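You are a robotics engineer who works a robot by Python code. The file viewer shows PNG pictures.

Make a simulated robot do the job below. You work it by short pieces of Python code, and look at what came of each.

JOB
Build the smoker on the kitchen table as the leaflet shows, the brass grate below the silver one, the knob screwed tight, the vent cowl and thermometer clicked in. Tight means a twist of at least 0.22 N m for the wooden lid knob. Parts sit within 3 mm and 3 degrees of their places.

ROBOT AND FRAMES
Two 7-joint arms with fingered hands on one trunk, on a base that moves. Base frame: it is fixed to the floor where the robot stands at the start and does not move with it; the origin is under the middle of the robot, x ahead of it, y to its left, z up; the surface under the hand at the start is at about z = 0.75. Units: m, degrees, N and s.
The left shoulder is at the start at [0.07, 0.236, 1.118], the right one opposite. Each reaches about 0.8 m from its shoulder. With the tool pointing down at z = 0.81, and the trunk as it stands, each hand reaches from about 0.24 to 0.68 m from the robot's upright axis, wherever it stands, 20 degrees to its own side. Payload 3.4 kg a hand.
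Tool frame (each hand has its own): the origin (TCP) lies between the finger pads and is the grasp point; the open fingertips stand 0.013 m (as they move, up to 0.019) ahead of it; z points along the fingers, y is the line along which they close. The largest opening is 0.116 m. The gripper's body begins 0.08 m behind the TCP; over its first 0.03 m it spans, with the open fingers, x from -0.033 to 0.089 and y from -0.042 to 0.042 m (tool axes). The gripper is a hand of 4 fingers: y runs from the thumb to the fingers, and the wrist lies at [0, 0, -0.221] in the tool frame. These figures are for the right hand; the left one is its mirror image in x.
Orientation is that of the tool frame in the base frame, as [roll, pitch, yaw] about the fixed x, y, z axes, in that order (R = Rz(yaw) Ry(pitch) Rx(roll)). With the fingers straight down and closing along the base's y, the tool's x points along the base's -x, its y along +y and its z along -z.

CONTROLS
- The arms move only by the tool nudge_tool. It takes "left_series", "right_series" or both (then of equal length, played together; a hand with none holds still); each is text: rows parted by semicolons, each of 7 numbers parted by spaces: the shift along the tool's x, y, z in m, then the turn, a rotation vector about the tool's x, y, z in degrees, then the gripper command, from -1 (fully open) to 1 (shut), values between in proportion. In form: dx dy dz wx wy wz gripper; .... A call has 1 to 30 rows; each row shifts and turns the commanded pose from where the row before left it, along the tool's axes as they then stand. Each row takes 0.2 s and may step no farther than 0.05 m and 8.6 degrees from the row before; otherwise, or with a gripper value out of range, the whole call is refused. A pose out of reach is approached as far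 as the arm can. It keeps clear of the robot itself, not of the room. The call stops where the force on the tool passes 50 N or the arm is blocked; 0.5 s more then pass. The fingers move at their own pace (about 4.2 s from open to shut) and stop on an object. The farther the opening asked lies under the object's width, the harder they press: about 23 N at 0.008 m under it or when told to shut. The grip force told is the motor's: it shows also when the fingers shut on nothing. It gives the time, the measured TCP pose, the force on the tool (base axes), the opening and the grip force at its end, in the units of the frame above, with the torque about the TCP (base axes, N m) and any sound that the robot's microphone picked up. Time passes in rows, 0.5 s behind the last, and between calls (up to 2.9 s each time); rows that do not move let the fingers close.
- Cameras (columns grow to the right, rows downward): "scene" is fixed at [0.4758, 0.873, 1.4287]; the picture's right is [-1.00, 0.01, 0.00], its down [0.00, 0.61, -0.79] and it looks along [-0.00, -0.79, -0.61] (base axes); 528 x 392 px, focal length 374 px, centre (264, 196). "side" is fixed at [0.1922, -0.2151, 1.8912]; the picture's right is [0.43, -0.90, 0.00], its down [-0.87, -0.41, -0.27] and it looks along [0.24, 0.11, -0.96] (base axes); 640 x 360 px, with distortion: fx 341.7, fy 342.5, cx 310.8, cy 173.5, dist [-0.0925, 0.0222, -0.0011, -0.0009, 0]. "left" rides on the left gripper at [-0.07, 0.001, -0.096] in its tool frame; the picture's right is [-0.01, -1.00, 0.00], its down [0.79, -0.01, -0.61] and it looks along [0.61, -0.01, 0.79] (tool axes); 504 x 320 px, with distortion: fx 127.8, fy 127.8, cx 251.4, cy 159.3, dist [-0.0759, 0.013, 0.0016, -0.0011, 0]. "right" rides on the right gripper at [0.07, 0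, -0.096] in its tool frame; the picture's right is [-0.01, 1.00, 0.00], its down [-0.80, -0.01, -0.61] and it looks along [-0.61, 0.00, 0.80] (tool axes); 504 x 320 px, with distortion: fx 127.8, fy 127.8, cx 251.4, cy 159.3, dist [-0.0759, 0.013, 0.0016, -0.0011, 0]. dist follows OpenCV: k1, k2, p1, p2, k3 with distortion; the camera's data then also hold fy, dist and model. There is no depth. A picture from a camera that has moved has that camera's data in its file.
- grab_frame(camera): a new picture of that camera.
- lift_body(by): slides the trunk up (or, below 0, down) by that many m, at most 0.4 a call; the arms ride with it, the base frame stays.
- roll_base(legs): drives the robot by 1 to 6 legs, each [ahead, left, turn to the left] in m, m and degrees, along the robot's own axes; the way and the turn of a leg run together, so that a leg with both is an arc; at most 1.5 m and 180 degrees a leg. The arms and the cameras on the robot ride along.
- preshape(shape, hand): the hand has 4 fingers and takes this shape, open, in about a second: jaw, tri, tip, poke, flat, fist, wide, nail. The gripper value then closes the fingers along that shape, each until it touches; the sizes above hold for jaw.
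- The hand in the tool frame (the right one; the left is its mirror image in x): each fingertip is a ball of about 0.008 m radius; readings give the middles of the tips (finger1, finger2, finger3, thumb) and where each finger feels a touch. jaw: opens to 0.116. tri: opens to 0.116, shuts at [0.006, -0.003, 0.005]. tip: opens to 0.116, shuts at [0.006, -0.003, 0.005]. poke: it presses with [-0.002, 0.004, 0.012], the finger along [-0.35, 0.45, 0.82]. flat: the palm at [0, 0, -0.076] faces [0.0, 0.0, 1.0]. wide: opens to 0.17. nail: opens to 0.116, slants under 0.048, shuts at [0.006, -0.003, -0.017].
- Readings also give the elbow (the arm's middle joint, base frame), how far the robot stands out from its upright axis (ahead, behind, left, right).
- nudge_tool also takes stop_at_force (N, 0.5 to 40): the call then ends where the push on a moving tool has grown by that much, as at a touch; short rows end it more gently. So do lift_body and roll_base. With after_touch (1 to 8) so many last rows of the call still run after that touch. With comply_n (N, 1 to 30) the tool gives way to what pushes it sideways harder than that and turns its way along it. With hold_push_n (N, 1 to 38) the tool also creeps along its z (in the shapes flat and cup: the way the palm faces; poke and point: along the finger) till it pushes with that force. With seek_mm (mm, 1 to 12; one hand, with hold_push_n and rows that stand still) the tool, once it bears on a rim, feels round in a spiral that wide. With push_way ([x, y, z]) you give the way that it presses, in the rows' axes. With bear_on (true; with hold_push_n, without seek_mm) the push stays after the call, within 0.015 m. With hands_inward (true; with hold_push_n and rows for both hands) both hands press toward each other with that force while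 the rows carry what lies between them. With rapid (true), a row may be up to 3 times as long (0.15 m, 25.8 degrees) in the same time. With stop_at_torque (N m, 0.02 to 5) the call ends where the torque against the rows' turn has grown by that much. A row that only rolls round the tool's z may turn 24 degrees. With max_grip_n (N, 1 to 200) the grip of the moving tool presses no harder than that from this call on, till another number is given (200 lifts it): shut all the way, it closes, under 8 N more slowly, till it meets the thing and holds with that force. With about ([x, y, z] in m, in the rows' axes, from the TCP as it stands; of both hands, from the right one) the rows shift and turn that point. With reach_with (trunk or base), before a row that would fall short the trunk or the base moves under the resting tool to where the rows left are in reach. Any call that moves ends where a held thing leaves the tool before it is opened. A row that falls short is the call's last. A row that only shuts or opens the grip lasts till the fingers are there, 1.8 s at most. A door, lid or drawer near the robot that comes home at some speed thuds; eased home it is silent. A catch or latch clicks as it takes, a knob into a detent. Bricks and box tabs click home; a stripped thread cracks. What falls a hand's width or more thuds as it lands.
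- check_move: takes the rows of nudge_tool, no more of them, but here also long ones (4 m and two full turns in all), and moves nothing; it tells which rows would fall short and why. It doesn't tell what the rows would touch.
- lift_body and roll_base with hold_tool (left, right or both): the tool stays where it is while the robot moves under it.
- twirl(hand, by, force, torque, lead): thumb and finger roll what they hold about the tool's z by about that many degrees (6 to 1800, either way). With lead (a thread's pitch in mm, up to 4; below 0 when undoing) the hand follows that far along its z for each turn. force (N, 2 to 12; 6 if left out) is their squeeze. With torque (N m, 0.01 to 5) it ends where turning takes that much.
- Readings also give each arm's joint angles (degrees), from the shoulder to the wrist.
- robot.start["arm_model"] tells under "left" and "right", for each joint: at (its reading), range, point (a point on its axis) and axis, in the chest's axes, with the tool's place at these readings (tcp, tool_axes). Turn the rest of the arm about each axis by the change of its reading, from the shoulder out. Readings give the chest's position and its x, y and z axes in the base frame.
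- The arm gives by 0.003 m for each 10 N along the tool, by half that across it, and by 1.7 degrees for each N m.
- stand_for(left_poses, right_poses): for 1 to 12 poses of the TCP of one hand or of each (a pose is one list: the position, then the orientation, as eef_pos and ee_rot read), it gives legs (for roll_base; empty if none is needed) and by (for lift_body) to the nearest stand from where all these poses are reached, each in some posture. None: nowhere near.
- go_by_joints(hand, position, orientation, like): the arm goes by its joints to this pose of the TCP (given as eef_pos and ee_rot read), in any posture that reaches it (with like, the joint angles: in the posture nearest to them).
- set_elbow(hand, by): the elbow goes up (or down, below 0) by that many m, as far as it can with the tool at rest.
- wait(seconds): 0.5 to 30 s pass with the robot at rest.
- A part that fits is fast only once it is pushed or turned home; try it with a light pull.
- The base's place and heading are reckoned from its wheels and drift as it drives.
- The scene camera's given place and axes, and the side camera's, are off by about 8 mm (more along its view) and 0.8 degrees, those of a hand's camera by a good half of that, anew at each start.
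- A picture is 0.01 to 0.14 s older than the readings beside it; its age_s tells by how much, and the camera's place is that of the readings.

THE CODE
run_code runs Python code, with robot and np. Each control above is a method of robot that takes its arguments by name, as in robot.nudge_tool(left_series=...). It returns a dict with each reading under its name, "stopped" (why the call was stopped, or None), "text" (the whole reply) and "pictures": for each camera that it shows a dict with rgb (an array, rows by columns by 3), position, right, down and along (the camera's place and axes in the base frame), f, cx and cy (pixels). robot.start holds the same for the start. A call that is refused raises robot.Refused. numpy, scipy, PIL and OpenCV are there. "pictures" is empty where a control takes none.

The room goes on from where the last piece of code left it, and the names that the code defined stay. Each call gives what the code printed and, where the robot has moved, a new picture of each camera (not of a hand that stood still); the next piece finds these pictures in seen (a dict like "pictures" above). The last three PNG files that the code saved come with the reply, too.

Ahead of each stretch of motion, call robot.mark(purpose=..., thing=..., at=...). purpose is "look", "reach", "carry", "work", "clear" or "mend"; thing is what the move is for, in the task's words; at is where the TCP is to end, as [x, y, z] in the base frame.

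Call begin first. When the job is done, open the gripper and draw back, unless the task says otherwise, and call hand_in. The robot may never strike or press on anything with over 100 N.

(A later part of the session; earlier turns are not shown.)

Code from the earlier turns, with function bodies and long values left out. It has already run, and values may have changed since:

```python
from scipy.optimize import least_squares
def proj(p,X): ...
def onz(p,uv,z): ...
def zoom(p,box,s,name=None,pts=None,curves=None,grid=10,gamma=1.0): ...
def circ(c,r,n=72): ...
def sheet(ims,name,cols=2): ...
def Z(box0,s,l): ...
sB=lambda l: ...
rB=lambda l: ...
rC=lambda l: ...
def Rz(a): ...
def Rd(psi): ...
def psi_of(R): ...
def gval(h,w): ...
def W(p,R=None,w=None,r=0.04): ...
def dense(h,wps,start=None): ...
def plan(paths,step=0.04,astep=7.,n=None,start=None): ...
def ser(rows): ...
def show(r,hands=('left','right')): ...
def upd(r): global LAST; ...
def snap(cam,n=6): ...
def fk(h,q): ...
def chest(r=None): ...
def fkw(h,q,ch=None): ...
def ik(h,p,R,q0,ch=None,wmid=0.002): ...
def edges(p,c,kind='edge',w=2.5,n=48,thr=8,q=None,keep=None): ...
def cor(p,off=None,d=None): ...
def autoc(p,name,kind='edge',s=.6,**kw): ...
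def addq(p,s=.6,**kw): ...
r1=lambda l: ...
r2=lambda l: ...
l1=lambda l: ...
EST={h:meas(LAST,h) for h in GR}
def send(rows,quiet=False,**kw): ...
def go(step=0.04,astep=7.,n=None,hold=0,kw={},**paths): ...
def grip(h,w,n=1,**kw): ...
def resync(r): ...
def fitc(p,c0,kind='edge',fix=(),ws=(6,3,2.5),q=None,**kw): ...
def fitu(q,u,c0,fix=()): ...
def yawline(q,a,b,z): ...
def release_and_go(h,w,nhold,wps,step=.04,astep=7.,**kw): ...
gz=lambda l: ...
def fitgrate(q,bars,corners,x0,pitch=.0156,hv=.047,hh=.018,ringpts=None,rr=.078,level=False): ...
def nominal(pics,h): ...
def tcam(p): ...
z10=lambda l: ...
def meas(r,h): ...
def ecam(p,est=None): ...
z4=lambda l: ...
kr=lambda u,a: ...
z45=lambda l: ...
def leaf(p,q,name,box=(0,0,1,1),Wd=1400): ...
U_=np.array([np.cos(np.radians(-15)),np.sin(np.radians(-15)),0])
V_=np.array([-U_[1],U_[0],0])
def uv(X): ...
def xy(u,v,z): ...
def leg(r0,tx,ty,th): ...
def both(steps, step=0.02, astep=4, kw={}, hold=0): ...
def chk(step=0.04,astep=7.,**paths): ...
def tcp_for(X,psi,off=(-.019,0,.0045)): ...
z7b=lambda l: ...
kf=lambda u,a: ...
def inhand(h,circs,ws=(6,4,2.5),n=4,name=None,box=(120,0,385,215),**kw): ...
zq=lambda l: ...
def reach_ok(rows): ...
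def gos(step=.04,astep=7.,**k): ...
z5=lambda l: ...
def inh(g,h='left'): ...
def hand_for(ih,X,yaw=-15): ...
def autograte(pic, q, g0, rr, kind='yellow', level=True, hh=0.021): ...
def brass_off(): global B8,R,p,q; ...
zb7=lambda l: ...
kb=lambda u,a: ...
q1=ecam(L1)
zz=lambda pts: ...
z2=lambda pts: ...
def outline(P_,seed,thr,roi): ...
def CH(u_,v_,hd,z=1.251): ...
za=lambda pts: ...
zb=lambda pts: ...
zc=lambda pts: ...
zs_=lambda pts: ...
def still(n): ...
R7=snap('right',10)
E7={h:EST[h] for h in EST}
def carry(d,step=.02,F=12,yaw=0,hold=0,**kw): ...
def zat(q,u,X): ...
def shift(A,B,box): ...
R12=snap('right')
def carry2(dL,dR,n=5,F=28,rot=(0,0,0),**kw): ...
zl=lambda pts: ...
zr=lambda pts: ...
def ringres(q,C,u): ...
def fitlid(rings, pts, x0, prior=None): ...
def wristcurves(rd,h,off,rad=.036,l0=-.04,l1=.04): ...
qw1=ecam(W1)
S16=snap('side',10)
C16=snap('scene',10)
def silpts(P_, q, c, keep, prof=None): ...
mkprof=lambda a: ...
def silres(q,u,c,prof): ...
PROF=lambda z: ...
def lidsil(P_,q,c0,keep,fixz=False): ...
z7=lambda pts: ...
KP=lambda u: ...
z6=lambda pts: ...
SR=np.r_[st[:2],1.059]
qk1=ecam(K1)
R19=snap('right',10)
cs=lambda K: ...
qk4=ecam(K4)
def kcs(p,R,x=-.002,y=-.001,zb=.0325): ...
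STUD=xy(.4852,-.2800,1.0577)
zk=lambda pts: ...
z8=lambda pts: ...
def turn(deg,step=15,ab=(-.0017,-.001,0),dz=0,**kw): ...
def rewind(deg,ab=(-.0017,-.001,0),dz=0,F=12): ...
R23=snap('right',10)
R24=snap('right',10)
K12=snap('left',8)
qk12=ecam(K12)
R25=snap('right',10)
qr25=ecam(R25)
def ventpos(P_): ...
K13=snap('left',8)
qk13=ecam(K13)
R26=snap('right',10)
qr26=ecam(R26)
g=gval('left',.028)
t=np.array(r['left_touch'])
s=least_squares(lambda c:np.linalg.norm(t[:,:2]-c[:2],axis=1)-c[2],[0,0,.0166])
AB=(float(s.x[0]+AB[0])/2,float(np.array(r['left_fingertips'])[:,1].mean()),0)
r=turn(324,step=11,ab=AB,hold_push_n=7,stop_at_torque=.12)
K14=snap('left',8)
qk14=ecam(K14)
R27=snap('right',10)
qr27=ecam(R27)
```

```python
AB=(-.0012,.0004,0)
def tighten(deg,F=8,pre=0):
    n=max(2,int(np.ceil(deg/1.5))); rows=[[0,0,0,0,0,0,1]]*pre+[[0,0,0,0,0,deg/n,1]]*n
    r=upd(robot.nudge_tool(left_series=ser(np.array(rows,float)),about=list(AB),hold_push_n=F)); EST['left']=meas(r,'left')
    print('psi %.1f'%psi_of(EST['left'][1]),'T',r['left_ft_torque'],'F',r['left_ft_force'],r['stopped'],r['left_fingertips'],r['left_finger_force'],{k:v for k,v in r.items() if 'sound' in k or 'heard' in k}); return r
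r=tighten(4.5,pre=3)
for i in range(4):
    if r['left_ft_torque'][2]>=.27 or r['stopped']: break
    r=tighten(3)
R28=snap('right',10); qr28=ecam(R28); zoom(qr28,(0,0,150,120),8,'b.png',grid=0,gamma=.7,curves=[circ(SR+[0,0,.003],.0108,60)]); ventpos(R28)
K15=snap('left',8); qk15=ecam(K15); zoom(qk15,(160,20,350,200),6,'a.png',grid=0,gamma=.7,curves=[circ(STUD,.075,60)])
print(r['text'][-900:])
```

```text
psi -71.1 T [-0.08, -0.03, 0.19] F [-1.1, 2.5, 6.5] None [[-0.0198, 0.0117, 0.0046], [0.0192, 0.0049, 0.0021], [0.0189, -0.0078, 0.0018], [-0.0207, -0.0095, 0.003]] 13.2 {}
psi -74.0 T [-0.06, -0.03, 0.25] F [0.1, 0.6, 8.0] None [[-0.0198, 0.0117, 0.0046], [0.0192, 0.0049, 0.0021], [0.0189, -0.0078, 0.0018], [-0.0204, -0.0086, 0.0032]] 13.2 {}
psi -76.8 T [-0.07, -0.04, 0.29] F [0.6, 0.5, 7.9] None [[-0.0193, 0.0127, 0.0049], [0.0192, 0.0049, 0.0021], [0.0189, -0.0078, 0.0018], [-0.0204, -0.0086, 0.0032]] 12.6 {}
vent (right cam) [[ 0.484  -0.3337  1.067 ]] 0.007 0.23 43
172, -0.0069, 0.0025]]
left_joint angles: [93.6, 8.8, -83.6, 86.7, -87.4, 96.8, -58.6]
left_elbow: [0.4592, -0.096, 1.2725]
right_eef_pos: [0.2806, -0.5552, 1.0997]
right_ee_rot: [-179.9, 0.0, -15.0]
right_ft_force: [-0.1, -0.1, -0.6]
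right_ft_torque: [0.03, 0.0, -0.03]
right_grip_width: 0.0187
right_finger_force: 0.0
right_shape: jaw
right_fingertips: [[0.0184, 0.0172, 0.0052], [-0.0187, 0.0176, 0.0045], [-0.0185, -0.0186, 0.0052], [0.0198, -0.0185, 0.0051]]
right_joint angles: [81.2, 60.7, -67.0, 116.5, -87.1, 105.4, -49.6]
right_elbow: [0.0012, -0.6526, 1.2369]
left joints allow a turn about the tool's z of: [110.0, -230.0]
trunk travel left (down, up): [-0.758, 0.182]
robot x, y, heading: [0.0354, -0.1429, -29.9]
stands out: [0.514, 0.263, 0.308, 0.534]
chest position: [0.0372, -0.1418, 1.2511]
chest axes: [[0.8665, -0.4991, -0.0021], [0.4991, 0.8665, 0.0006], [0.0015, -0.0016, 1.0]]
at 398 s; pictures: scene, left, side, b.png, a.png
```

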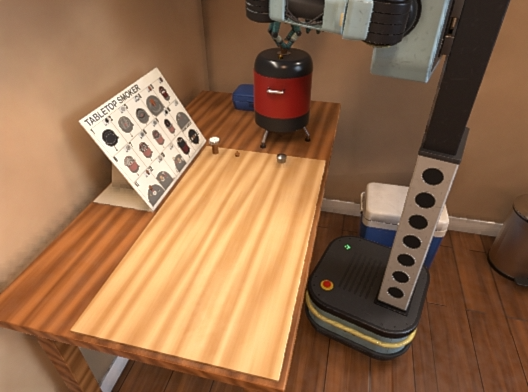

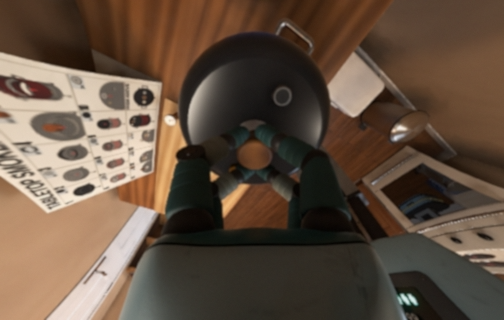

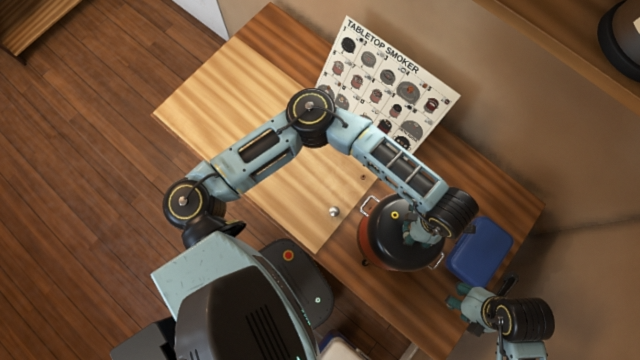

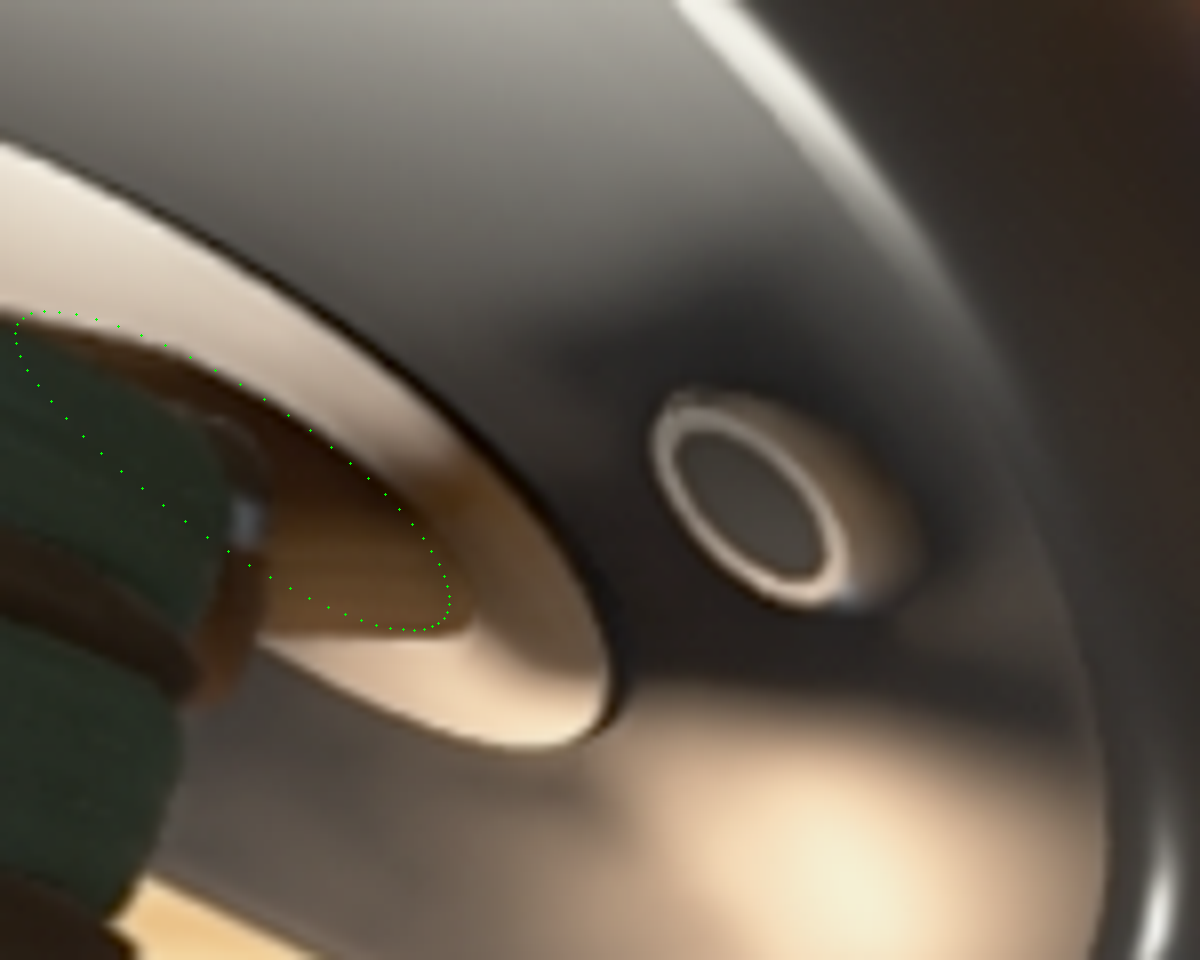

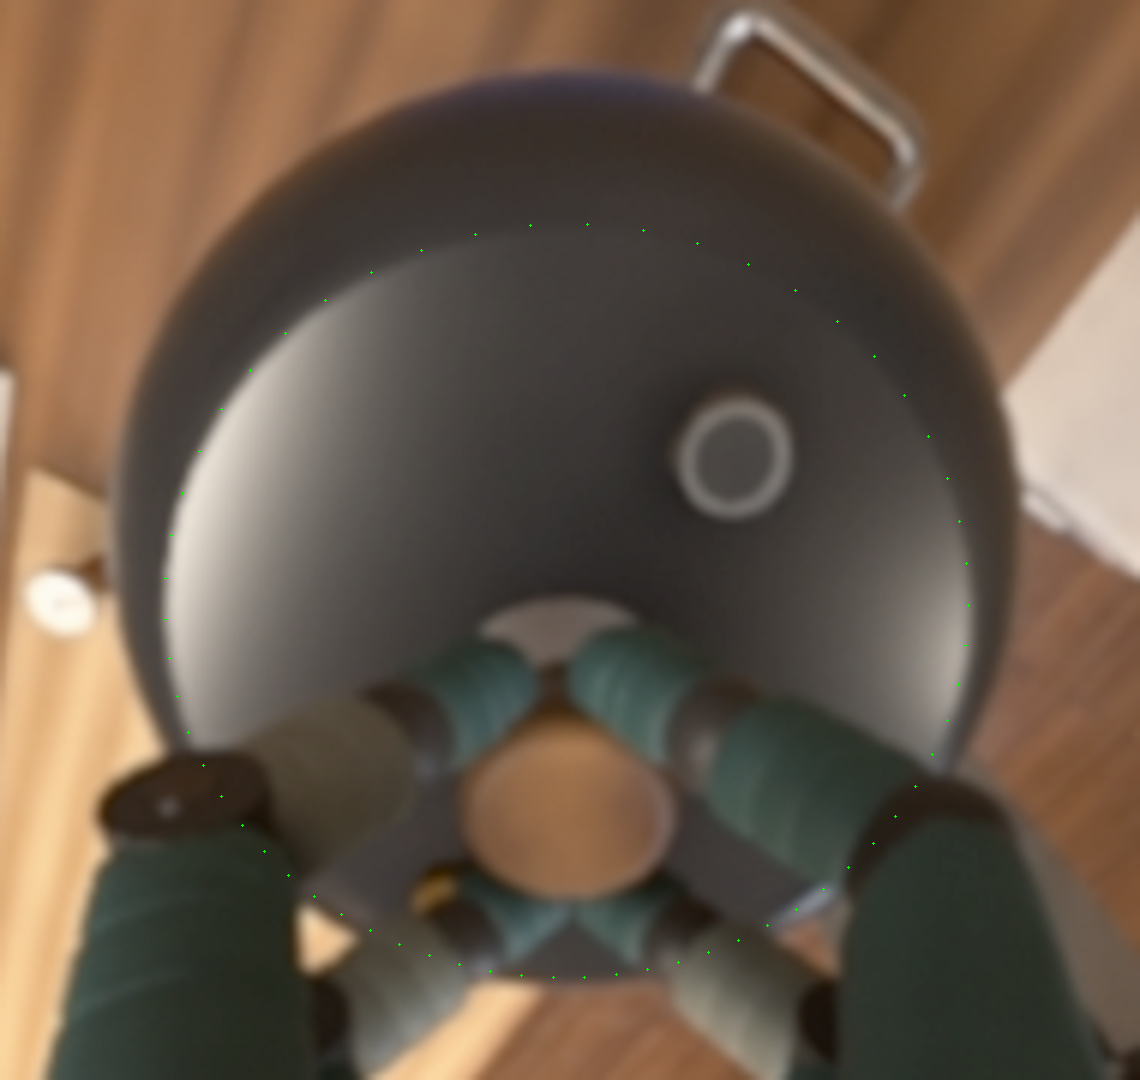

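```python
ts=[]
for i in range(3):
    r=upd(robot.wait(seconds=.5)); ts.append(r['left_ft_torque'][2])
print(ts,r['left_mean force'])
```

```text
[0.25, 0.28, 0.26] [1.73, 1.18, 8.47]
at 399 s; pictures: scene, side
```

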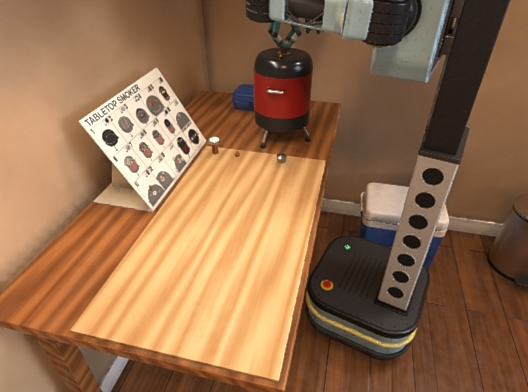

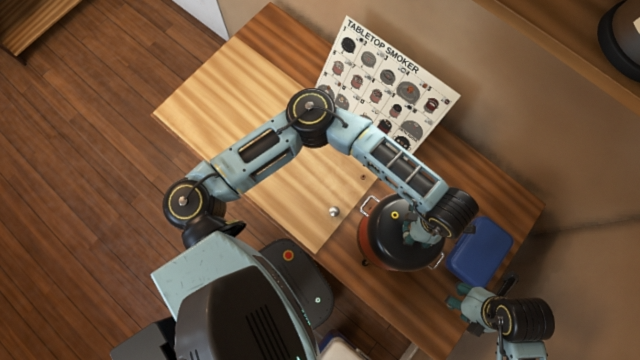

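```python
r=tighten(4,F=9)
ts=[]
for i in range(3):
    r=upd(robot.wait(seconds=.5)); ts.append(r['left_ft_torque'][2])
print(ts,r['left_mean force'])
R29=snap('right',10); qr29=ecam(R29); ventpos(R29)
K16=snap('left',8); qk16=ecam(K16); p,R=EST['left']
zoom(qk16,(160,10,350,200),6,'a.png',grid=0,gamma=.7,curves=[circ(STUD,.075,60)])
S17=snap('side',10); sheet([zoom(S16,(350,180,460,280),6.5,grid=10,gamma=.7),zoom(S17,(350,180,460,280),6.5,grid=10,gamma=.7)],'c.png')
print('grommet',shift(S16,S17,(389,208,401,220)),'handle L',shift(S16,S17,(357,192,376,214)),'handle R',shift(S16,S17,(430,255,446,272)),'foot',shift(S16,S17,(358,256,372,268)),'leaflet',shift(S16,S17,(380,60,440,110)))
```

```text
psi -80.7 T [-0.06, -0.04, 0.3] F [0.0, -0.5, 8.3] None [[-0.0193, 0.0127, 0.0049], [0.0186, 0.0043, 0.0022], [0.0189, -0.0078, 0.0018], [-0.0203, -0.0082, 0.0016]] 13.6 {}
[0.31, 0.28, 0.28] [0.31, -0.69, 8.27]
vent (right cam) [[ 0.4842 -0.3333  1.067 ]] 0.007 0.32 43
grommet (np.float64(-0.20000000000000018), np.float64(0.3000000000000007), 0.9867504239082336) handle L (np.float64(0.0), np.float64(0.0), 0.867509126663208) handle R (np.float64(0.0), np.float64(0.0), 0.9964374899864197) foot (np.float64(0.09999999999999964), np.float64(0.0), 0.9832816123962402) leaflet (np.float64(0.0), np.float64(0.0), 0.9960613250732422)
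at 402 s; pictures: scene, left, side, a.png, c.png
```

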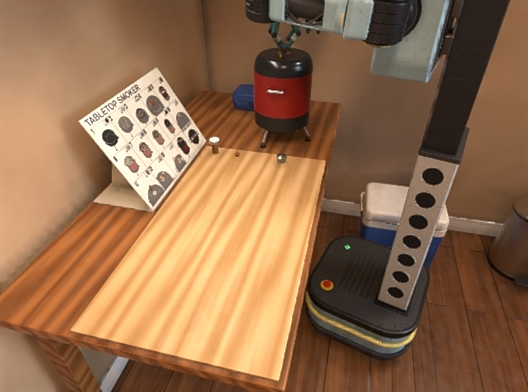

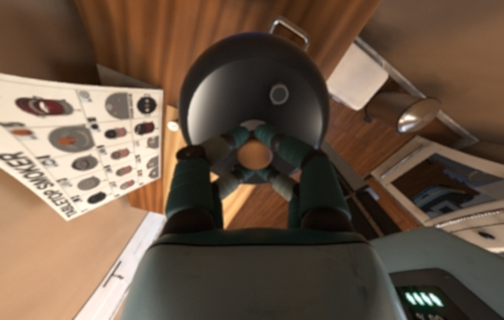

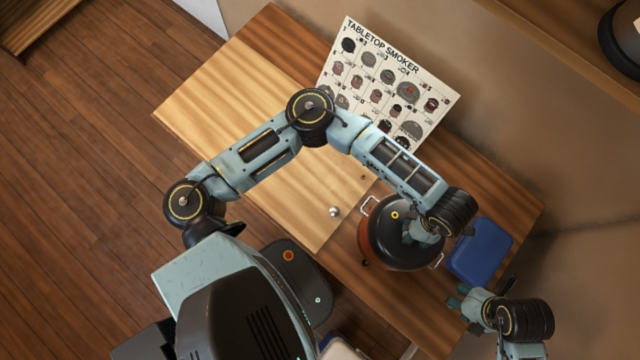

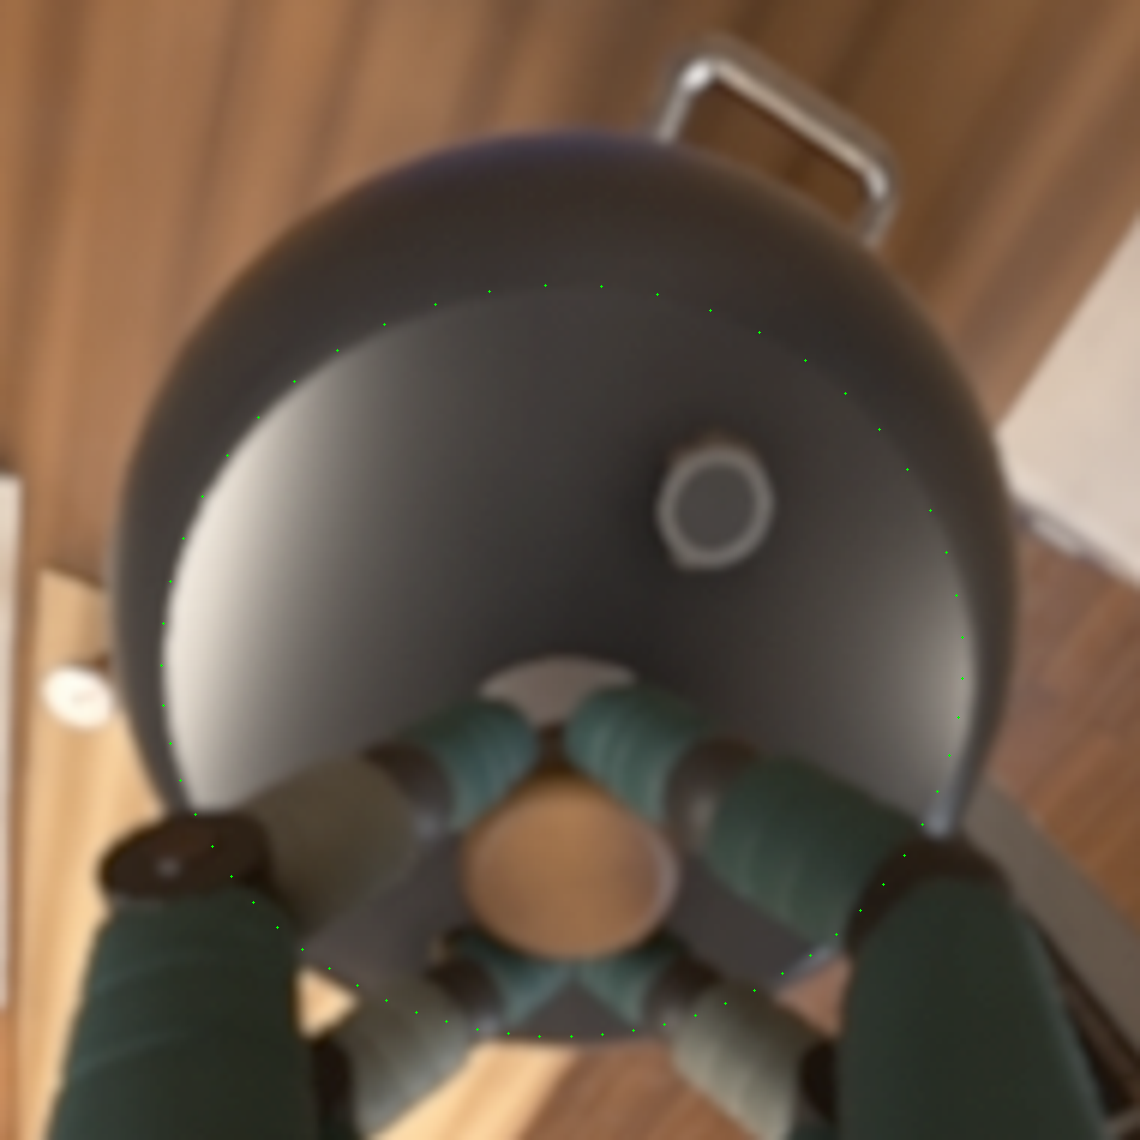

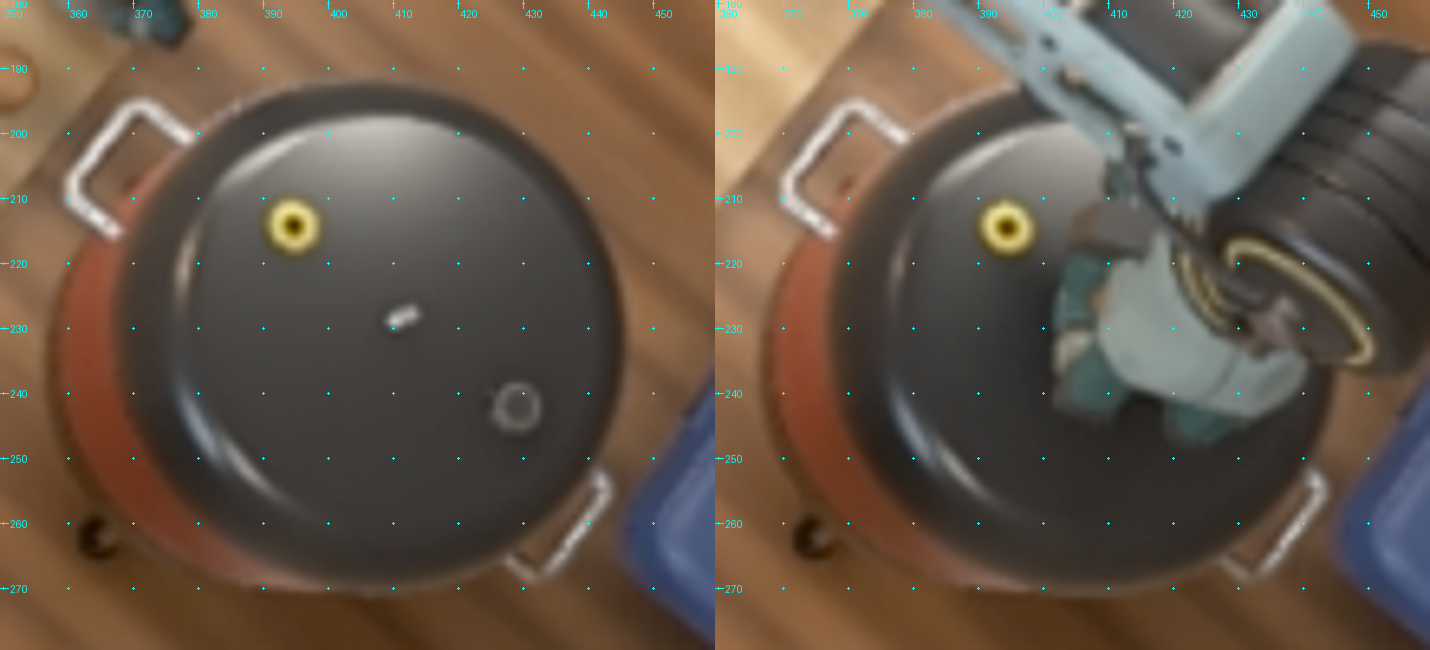

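```python
robot.mark(purpose='clear',thing='lid knob',at=list(STUD+[0,0,.075]))
g=gval('left',.03)
r=send({'left':np.array([[0,0,0,0,0,-1.5,1],[0,0,-.001,0,0,0,g],[0,0,-.002,0,0,0,g],[0,0,0,0,0,0,g]])})
EST['left']=meas(r,'left')
CW=xy(.4425,-.0987,.7585)
def ccs(o=0,pr=((0,.014),(.016,.0165),(.023,.001))): return [circ(CW+o+[0,0,h],r_,40) for h,r_ in pr]
def around(q,X,half,s,**kw):
    u=proj(q,X)[0].round().astype(int); return zoom(q,(u[0]-half,u[1]-half,u[0]+half,u[1]+half),s,grid=0,**kw)
M=CW+[0,0,.011]
ims=[around(qw1,M,15,16,curves=ccs()),around(q1,M-.003*U_-.003*V_,15,16,curves=ccs(-.003*U_-.003*V_)),around(qk4,M,24,10,curves=ccs()),around(qk1,M,20,12,curves=ccs()),around(cor(C16),M-.0065*U_-.005*V_,10,24,curves=ccs(-.0065*U_-.005*V_)),around(ecam(R12,E7['right']) if 0 else cor(R12),M,12,20)]
sheet(ims,'a.png',cols=3)
ims=[around(qw1,M,15,16),around(q1,M-.003*U_-.003*V_,15,16),around(qk4,M,24,10),around(qk1,M,20,12),around(cor(C16),M-.0065*U_-.005*V_,10,24),zoom(R7,(30,115,100,175),7,grid=0)]
sheet(ims,'b.png',cols=3)
```

```text
miss mm left [ 0.4  0.4 -3. ]
t 403.4 stopped: None
  left [ 0.3972 -0.3942  1.0884] psi -79.9 z [ 0.004 -0.003 -1.   ] F [0.1, -0.3, -0.3] T [0.01, -0.01, -0.01] w 0.0298 gf 0.0 q [93.6, 8.9, -83.5, 86.8, -87.2, 97.0, -61.9]
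   left joints allow a turn about the tool's z of : [110.0, -230.0]
at 403 s; pictures: scene, left, side, a.png, b.png
```

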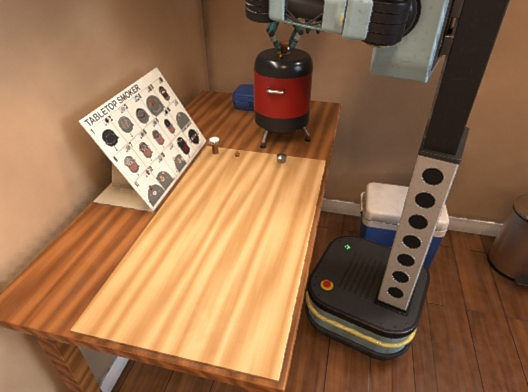

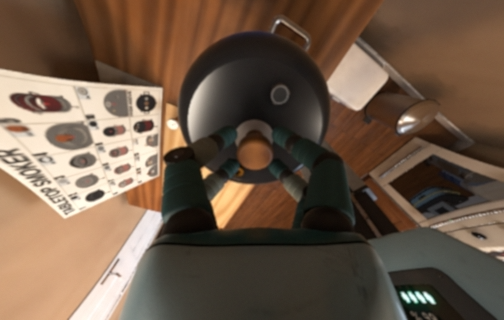

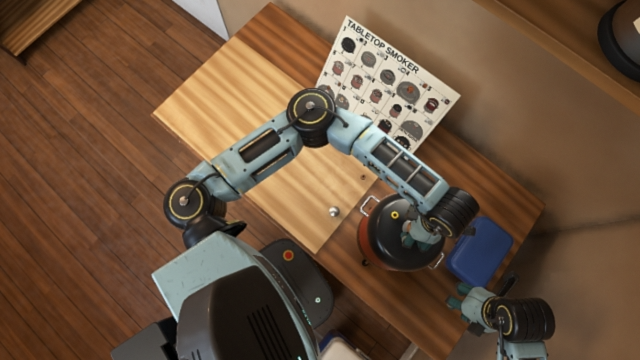

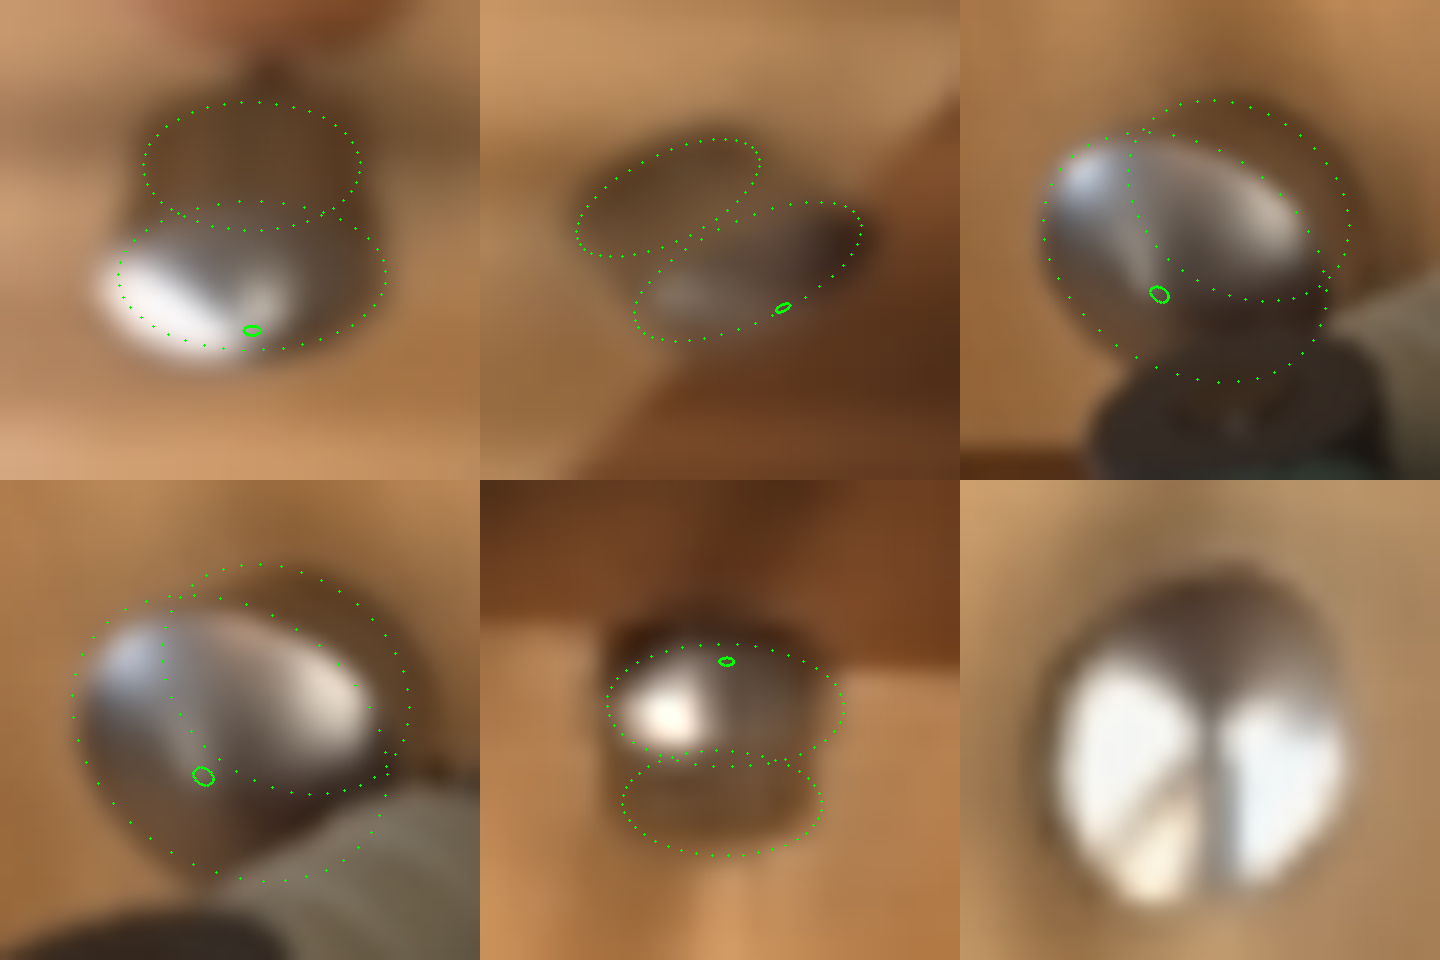

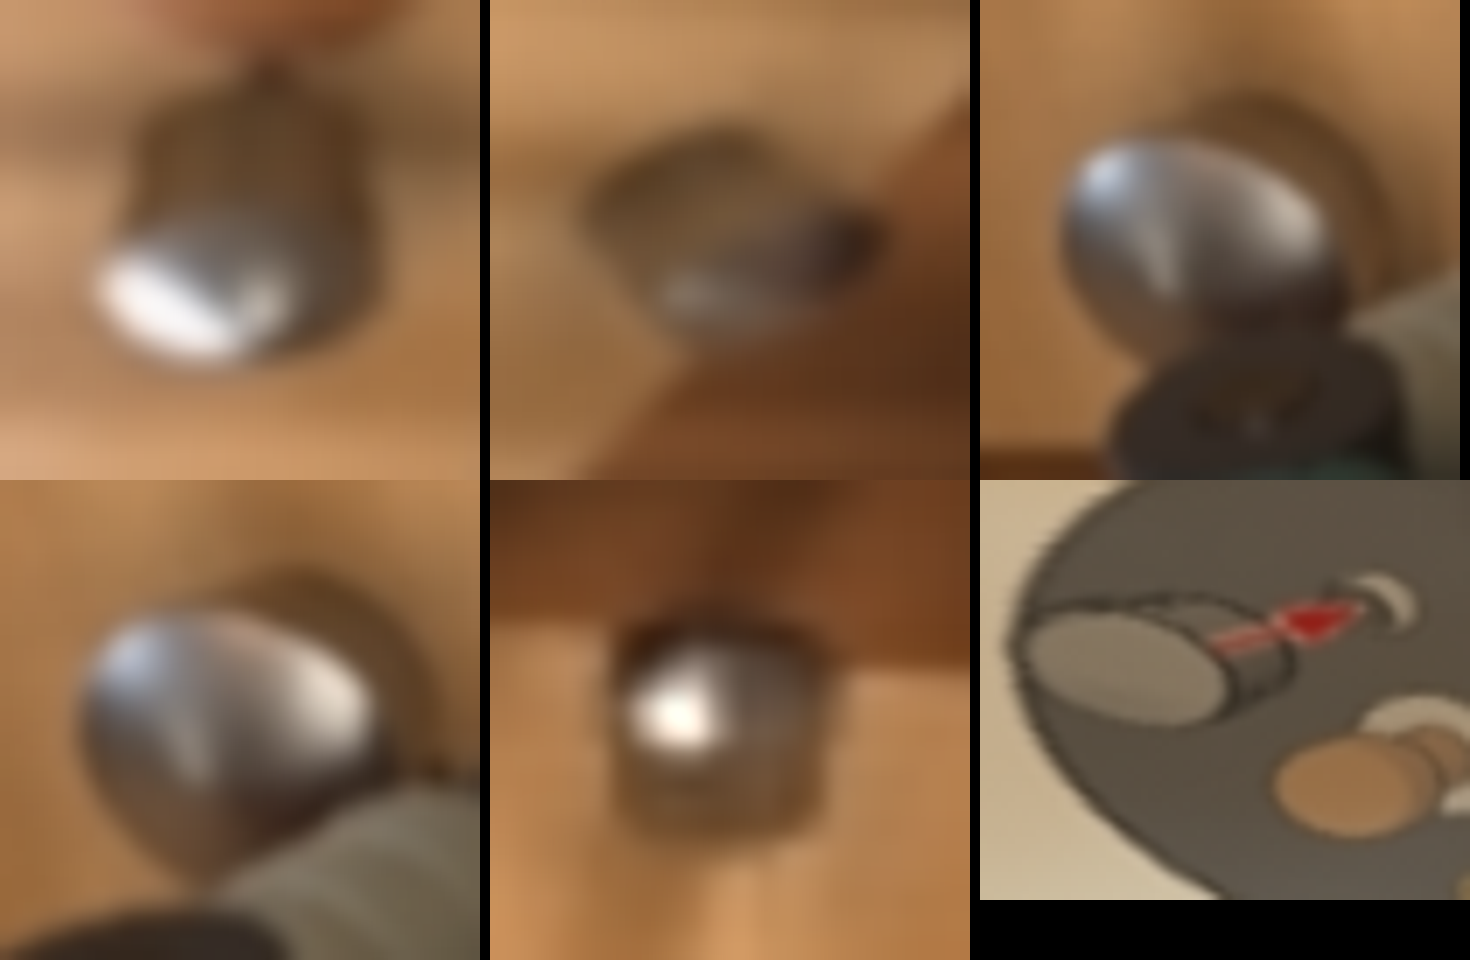

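```python
K17=snap('left',10); qk17=ecam(K17); p,R=EST['left']
c=lidsil(K17,qk17,STUD,lambda u:7<u[1]<135 and not(265<u[0]<310 and u[1]<55))
ct,u,m=fitc(K17,[*c,.075],fix=(3,),q=qk17,ws=(3,2,1.5),keep=lambda u,a:u[1]<135,thr=2); print('top',uv(ct[:3]),m,len(u))
for z in(1.064,1.066):
    cv,u,m=fitc(K17,[*xy(.4845,-.3328,z),.007],fix=(2,),q=qk17,ws=(2,1.3,1.),thr=2); print('vent',uv(cv[:3]),cv[3],m,len(u))
zoom(qk17,(200,60,320,190),8,'b.png',grid=0,gamma=.7,curves=[circ(cv[:3],cv[3],30),circ(cv[:3],.0095,30)])
robot.mark(purpose='reach',thing='vent cowl',at=list(CW+[0,0,.017]))
r=gos(step=.035,left=[W(p+[0,0,.04],-80,.03,r=.012),W(xy(.44,-.07,1.11),72,r=.04),W(CW+[0,0,.14]+.012*V_,75,r=.04),W(CW+[0,0,.048],75)],astep=8.4)
C1=snap('left',10); qc1=ecam(C1)
PR=((0,.015),(.017,.0162),(.023,.001))
zoom(qc1,(205,100,305,185),10,'a.png',grid=0,gamma=.8,curves=ccs(0,PR))
S18=snap('side',10); zoom(cor(S18),(345,175,475,290),9,'c.png',grid=0,gamma=.7); R30=snap('right',10); qr30=ecam(R30)
```

```text
lid axis [[ 0.4852 -0.28    1.0564]] rms 0.56 49
top [[ 0.4844 -0.2793  1.0591]] 0.19410106816123807 21
vent [[ 0.4845 -0.3327  1.064 ]] 0.0073029378434789835 0.2392782581268475 36
vent [[ 0.4844 -0.3327  1.066 ]] 0.007240091650658244 0.23561767253360616 34
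  miss mm left [-1.1 -1.  -0.9]
  miss mm left [ 1.5 -0.3 -0.6]
t 411.3 stopped: None
  left [ 0.4036 -0.2113  0.8062] psi 74.7 z [-0.003 -0.003 -1.   ] F [-0.5, -0.8, -0.4] T [0.01, 0.02, 0.01] w 0.0298 gf 0.0 q [68.7, 39.7, -109.2, 110.9, -119.2, 66.6, 94.8]
   left joints allow a turn about the tool's z of : [280.0, -120.0]
at 411 s; pictures: scene, left, side, b.png, a.png, c.png
```

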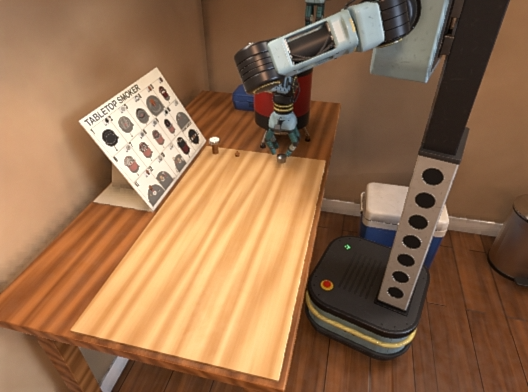

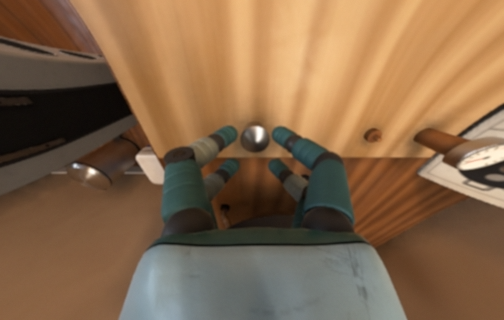

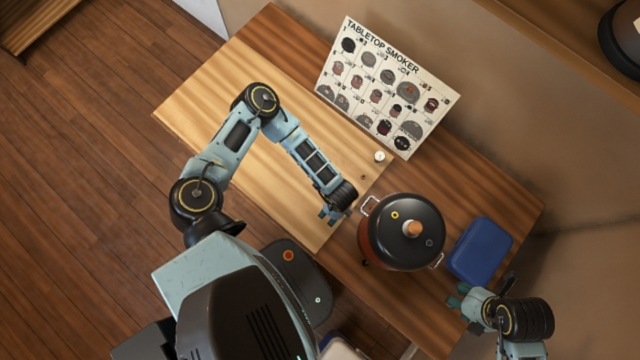

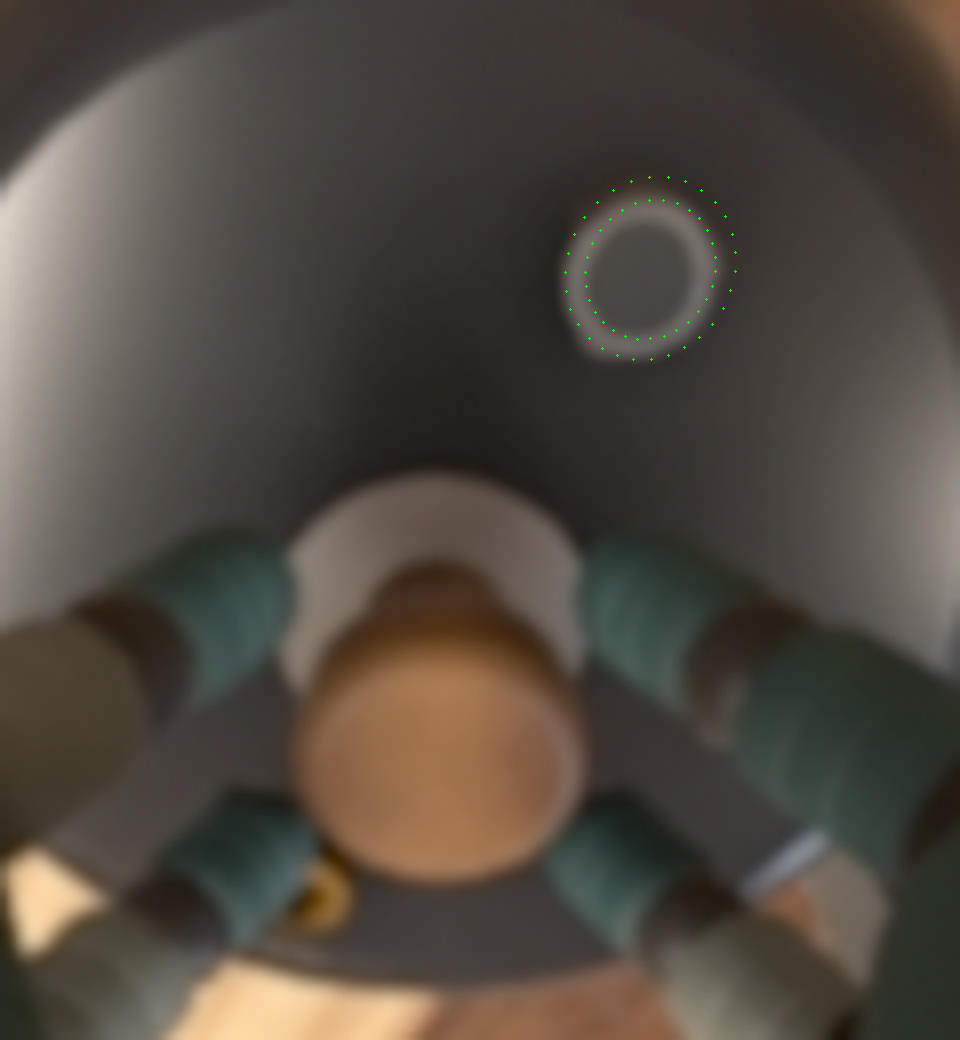

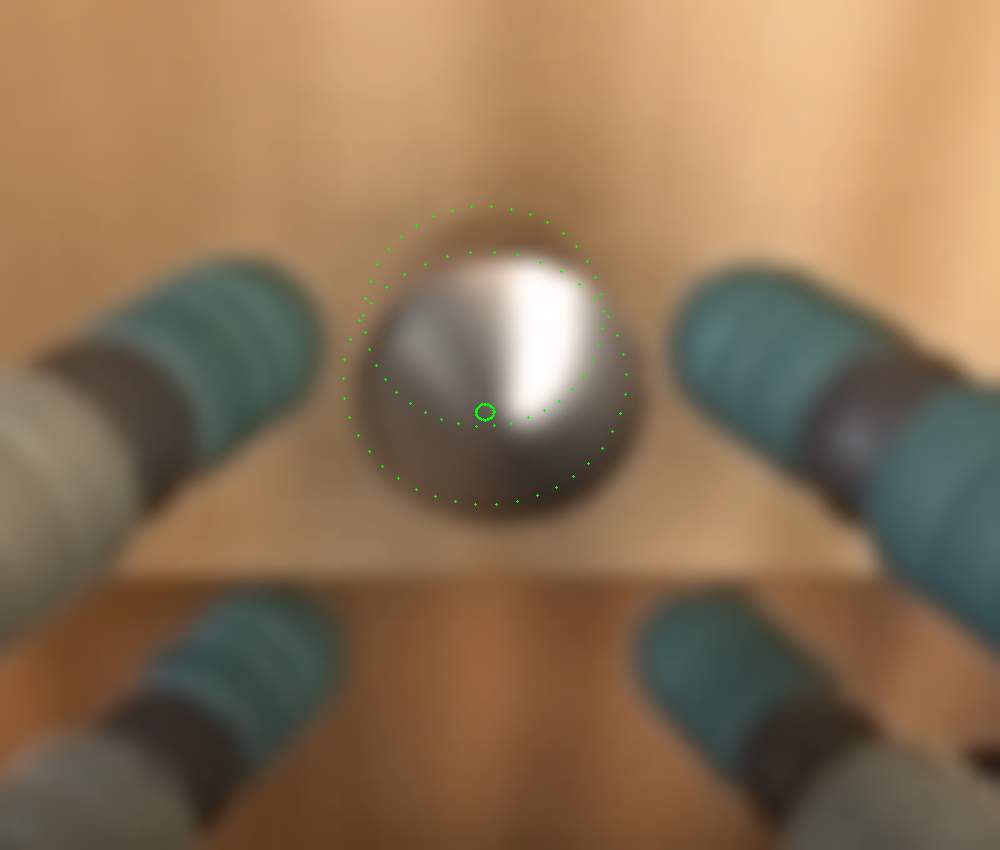

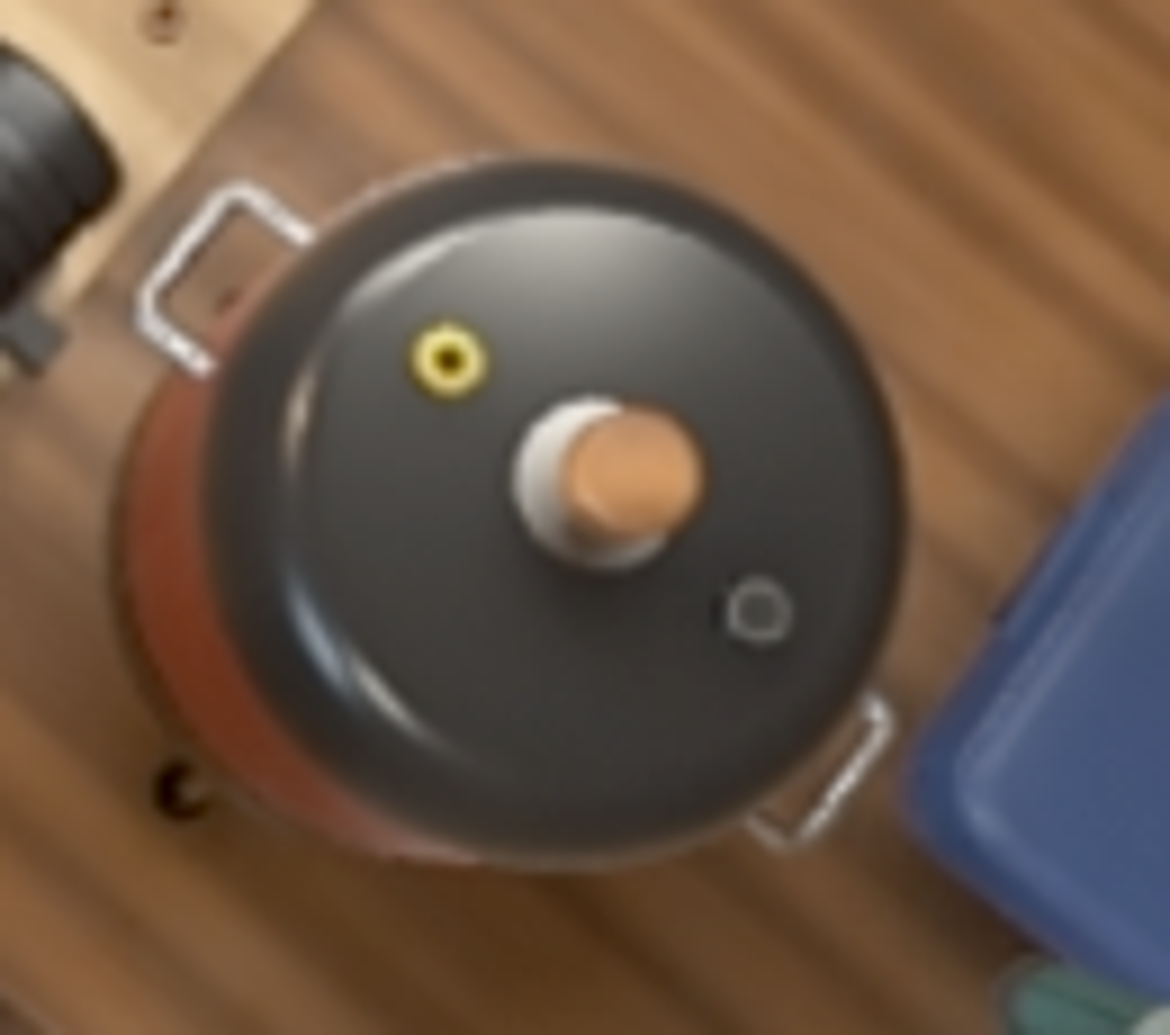

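```python
print('vent',uv(onz(qk17,Z((200,60),8,[(640,277)]),1.0655)), 'K16',uv(onz(qk16,Z((160,10),6,[(715,508)]),1.0655)),'K13',uv(onz(qk13,Z((160,20),6,[(316,527)]),1.0655)),'K12',uv(onz(qk12,Z((160,20),6,[(277,650)]),1.0655)))
zq=lambda pts:Z((205,100),10,pts)
c=fitu(qc1,zq([(361,390),(375,455),(430,508),(500,524),(570,510),(625,460),(644,390),(630,330),(378,325),(430,275)]),[*CW[:2],.776,.0162],fix=(2,)); print(uv(c[:3]))
b=fitu(qc1,zq([(420,245),(460,218),(500,211),(545,220),(580,245)]),[*CW[:2],.7585,.015],fix=(2,3)); print(uv(b[:3]))
CW=np.r_[(c[:2]+b[:2])/2,.7585]
r=go(step=.01,left=[W(CW+[0,0,.0165],75,.025)])
C2=snap('left',10); qc2=ecam(C2)
zoom(qc2,(205,110,305,195),10,'a.png',grid=0,gamma=.8,curves=ccs(0,PR))
p,R=EST['left']; print(R.T@(CW-p))
```

```text
vent [[ 0.4851 -0.3317  1.0655]] K16 [[ 0.4846 -0.3321  1.0655]] K13 [[ 0.4837 -0.3317  1.0655]] K12 [[ 0.4831 -0.3332  1.0655]]
  fit [ 0.4034 -0.212   0.776   0.0168] rms px 0.30
[[ 0.4445 -0.1003  0.776 ]]
  fit [ 0.4035 -0.2112  0.7585  0.015 ] rms px 0.22
[[ 0.4444 -0.0995  0.7585]]
  miss mm left [ 0.8 -0.4 -0.5]
t 412.9 stopped: None
  left [ 0.4048 -0.2116  0.7734] psi 75.0 z [ 0. -0. -1.] F [-0.1, 0.4, -0.6] T [0.01, 0.0, 0.0] w 0.0249 gf 0.1 q [65.2, 36.9, -110.1, 105.2, -121.5, 63.7, 94.4]
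   left joints allow a turn about the tool's z of : [280.0, -120.0]
[-0.0001  0.0003  0.0163]
at 413 s; pictures: scene, left, side, a.png
```

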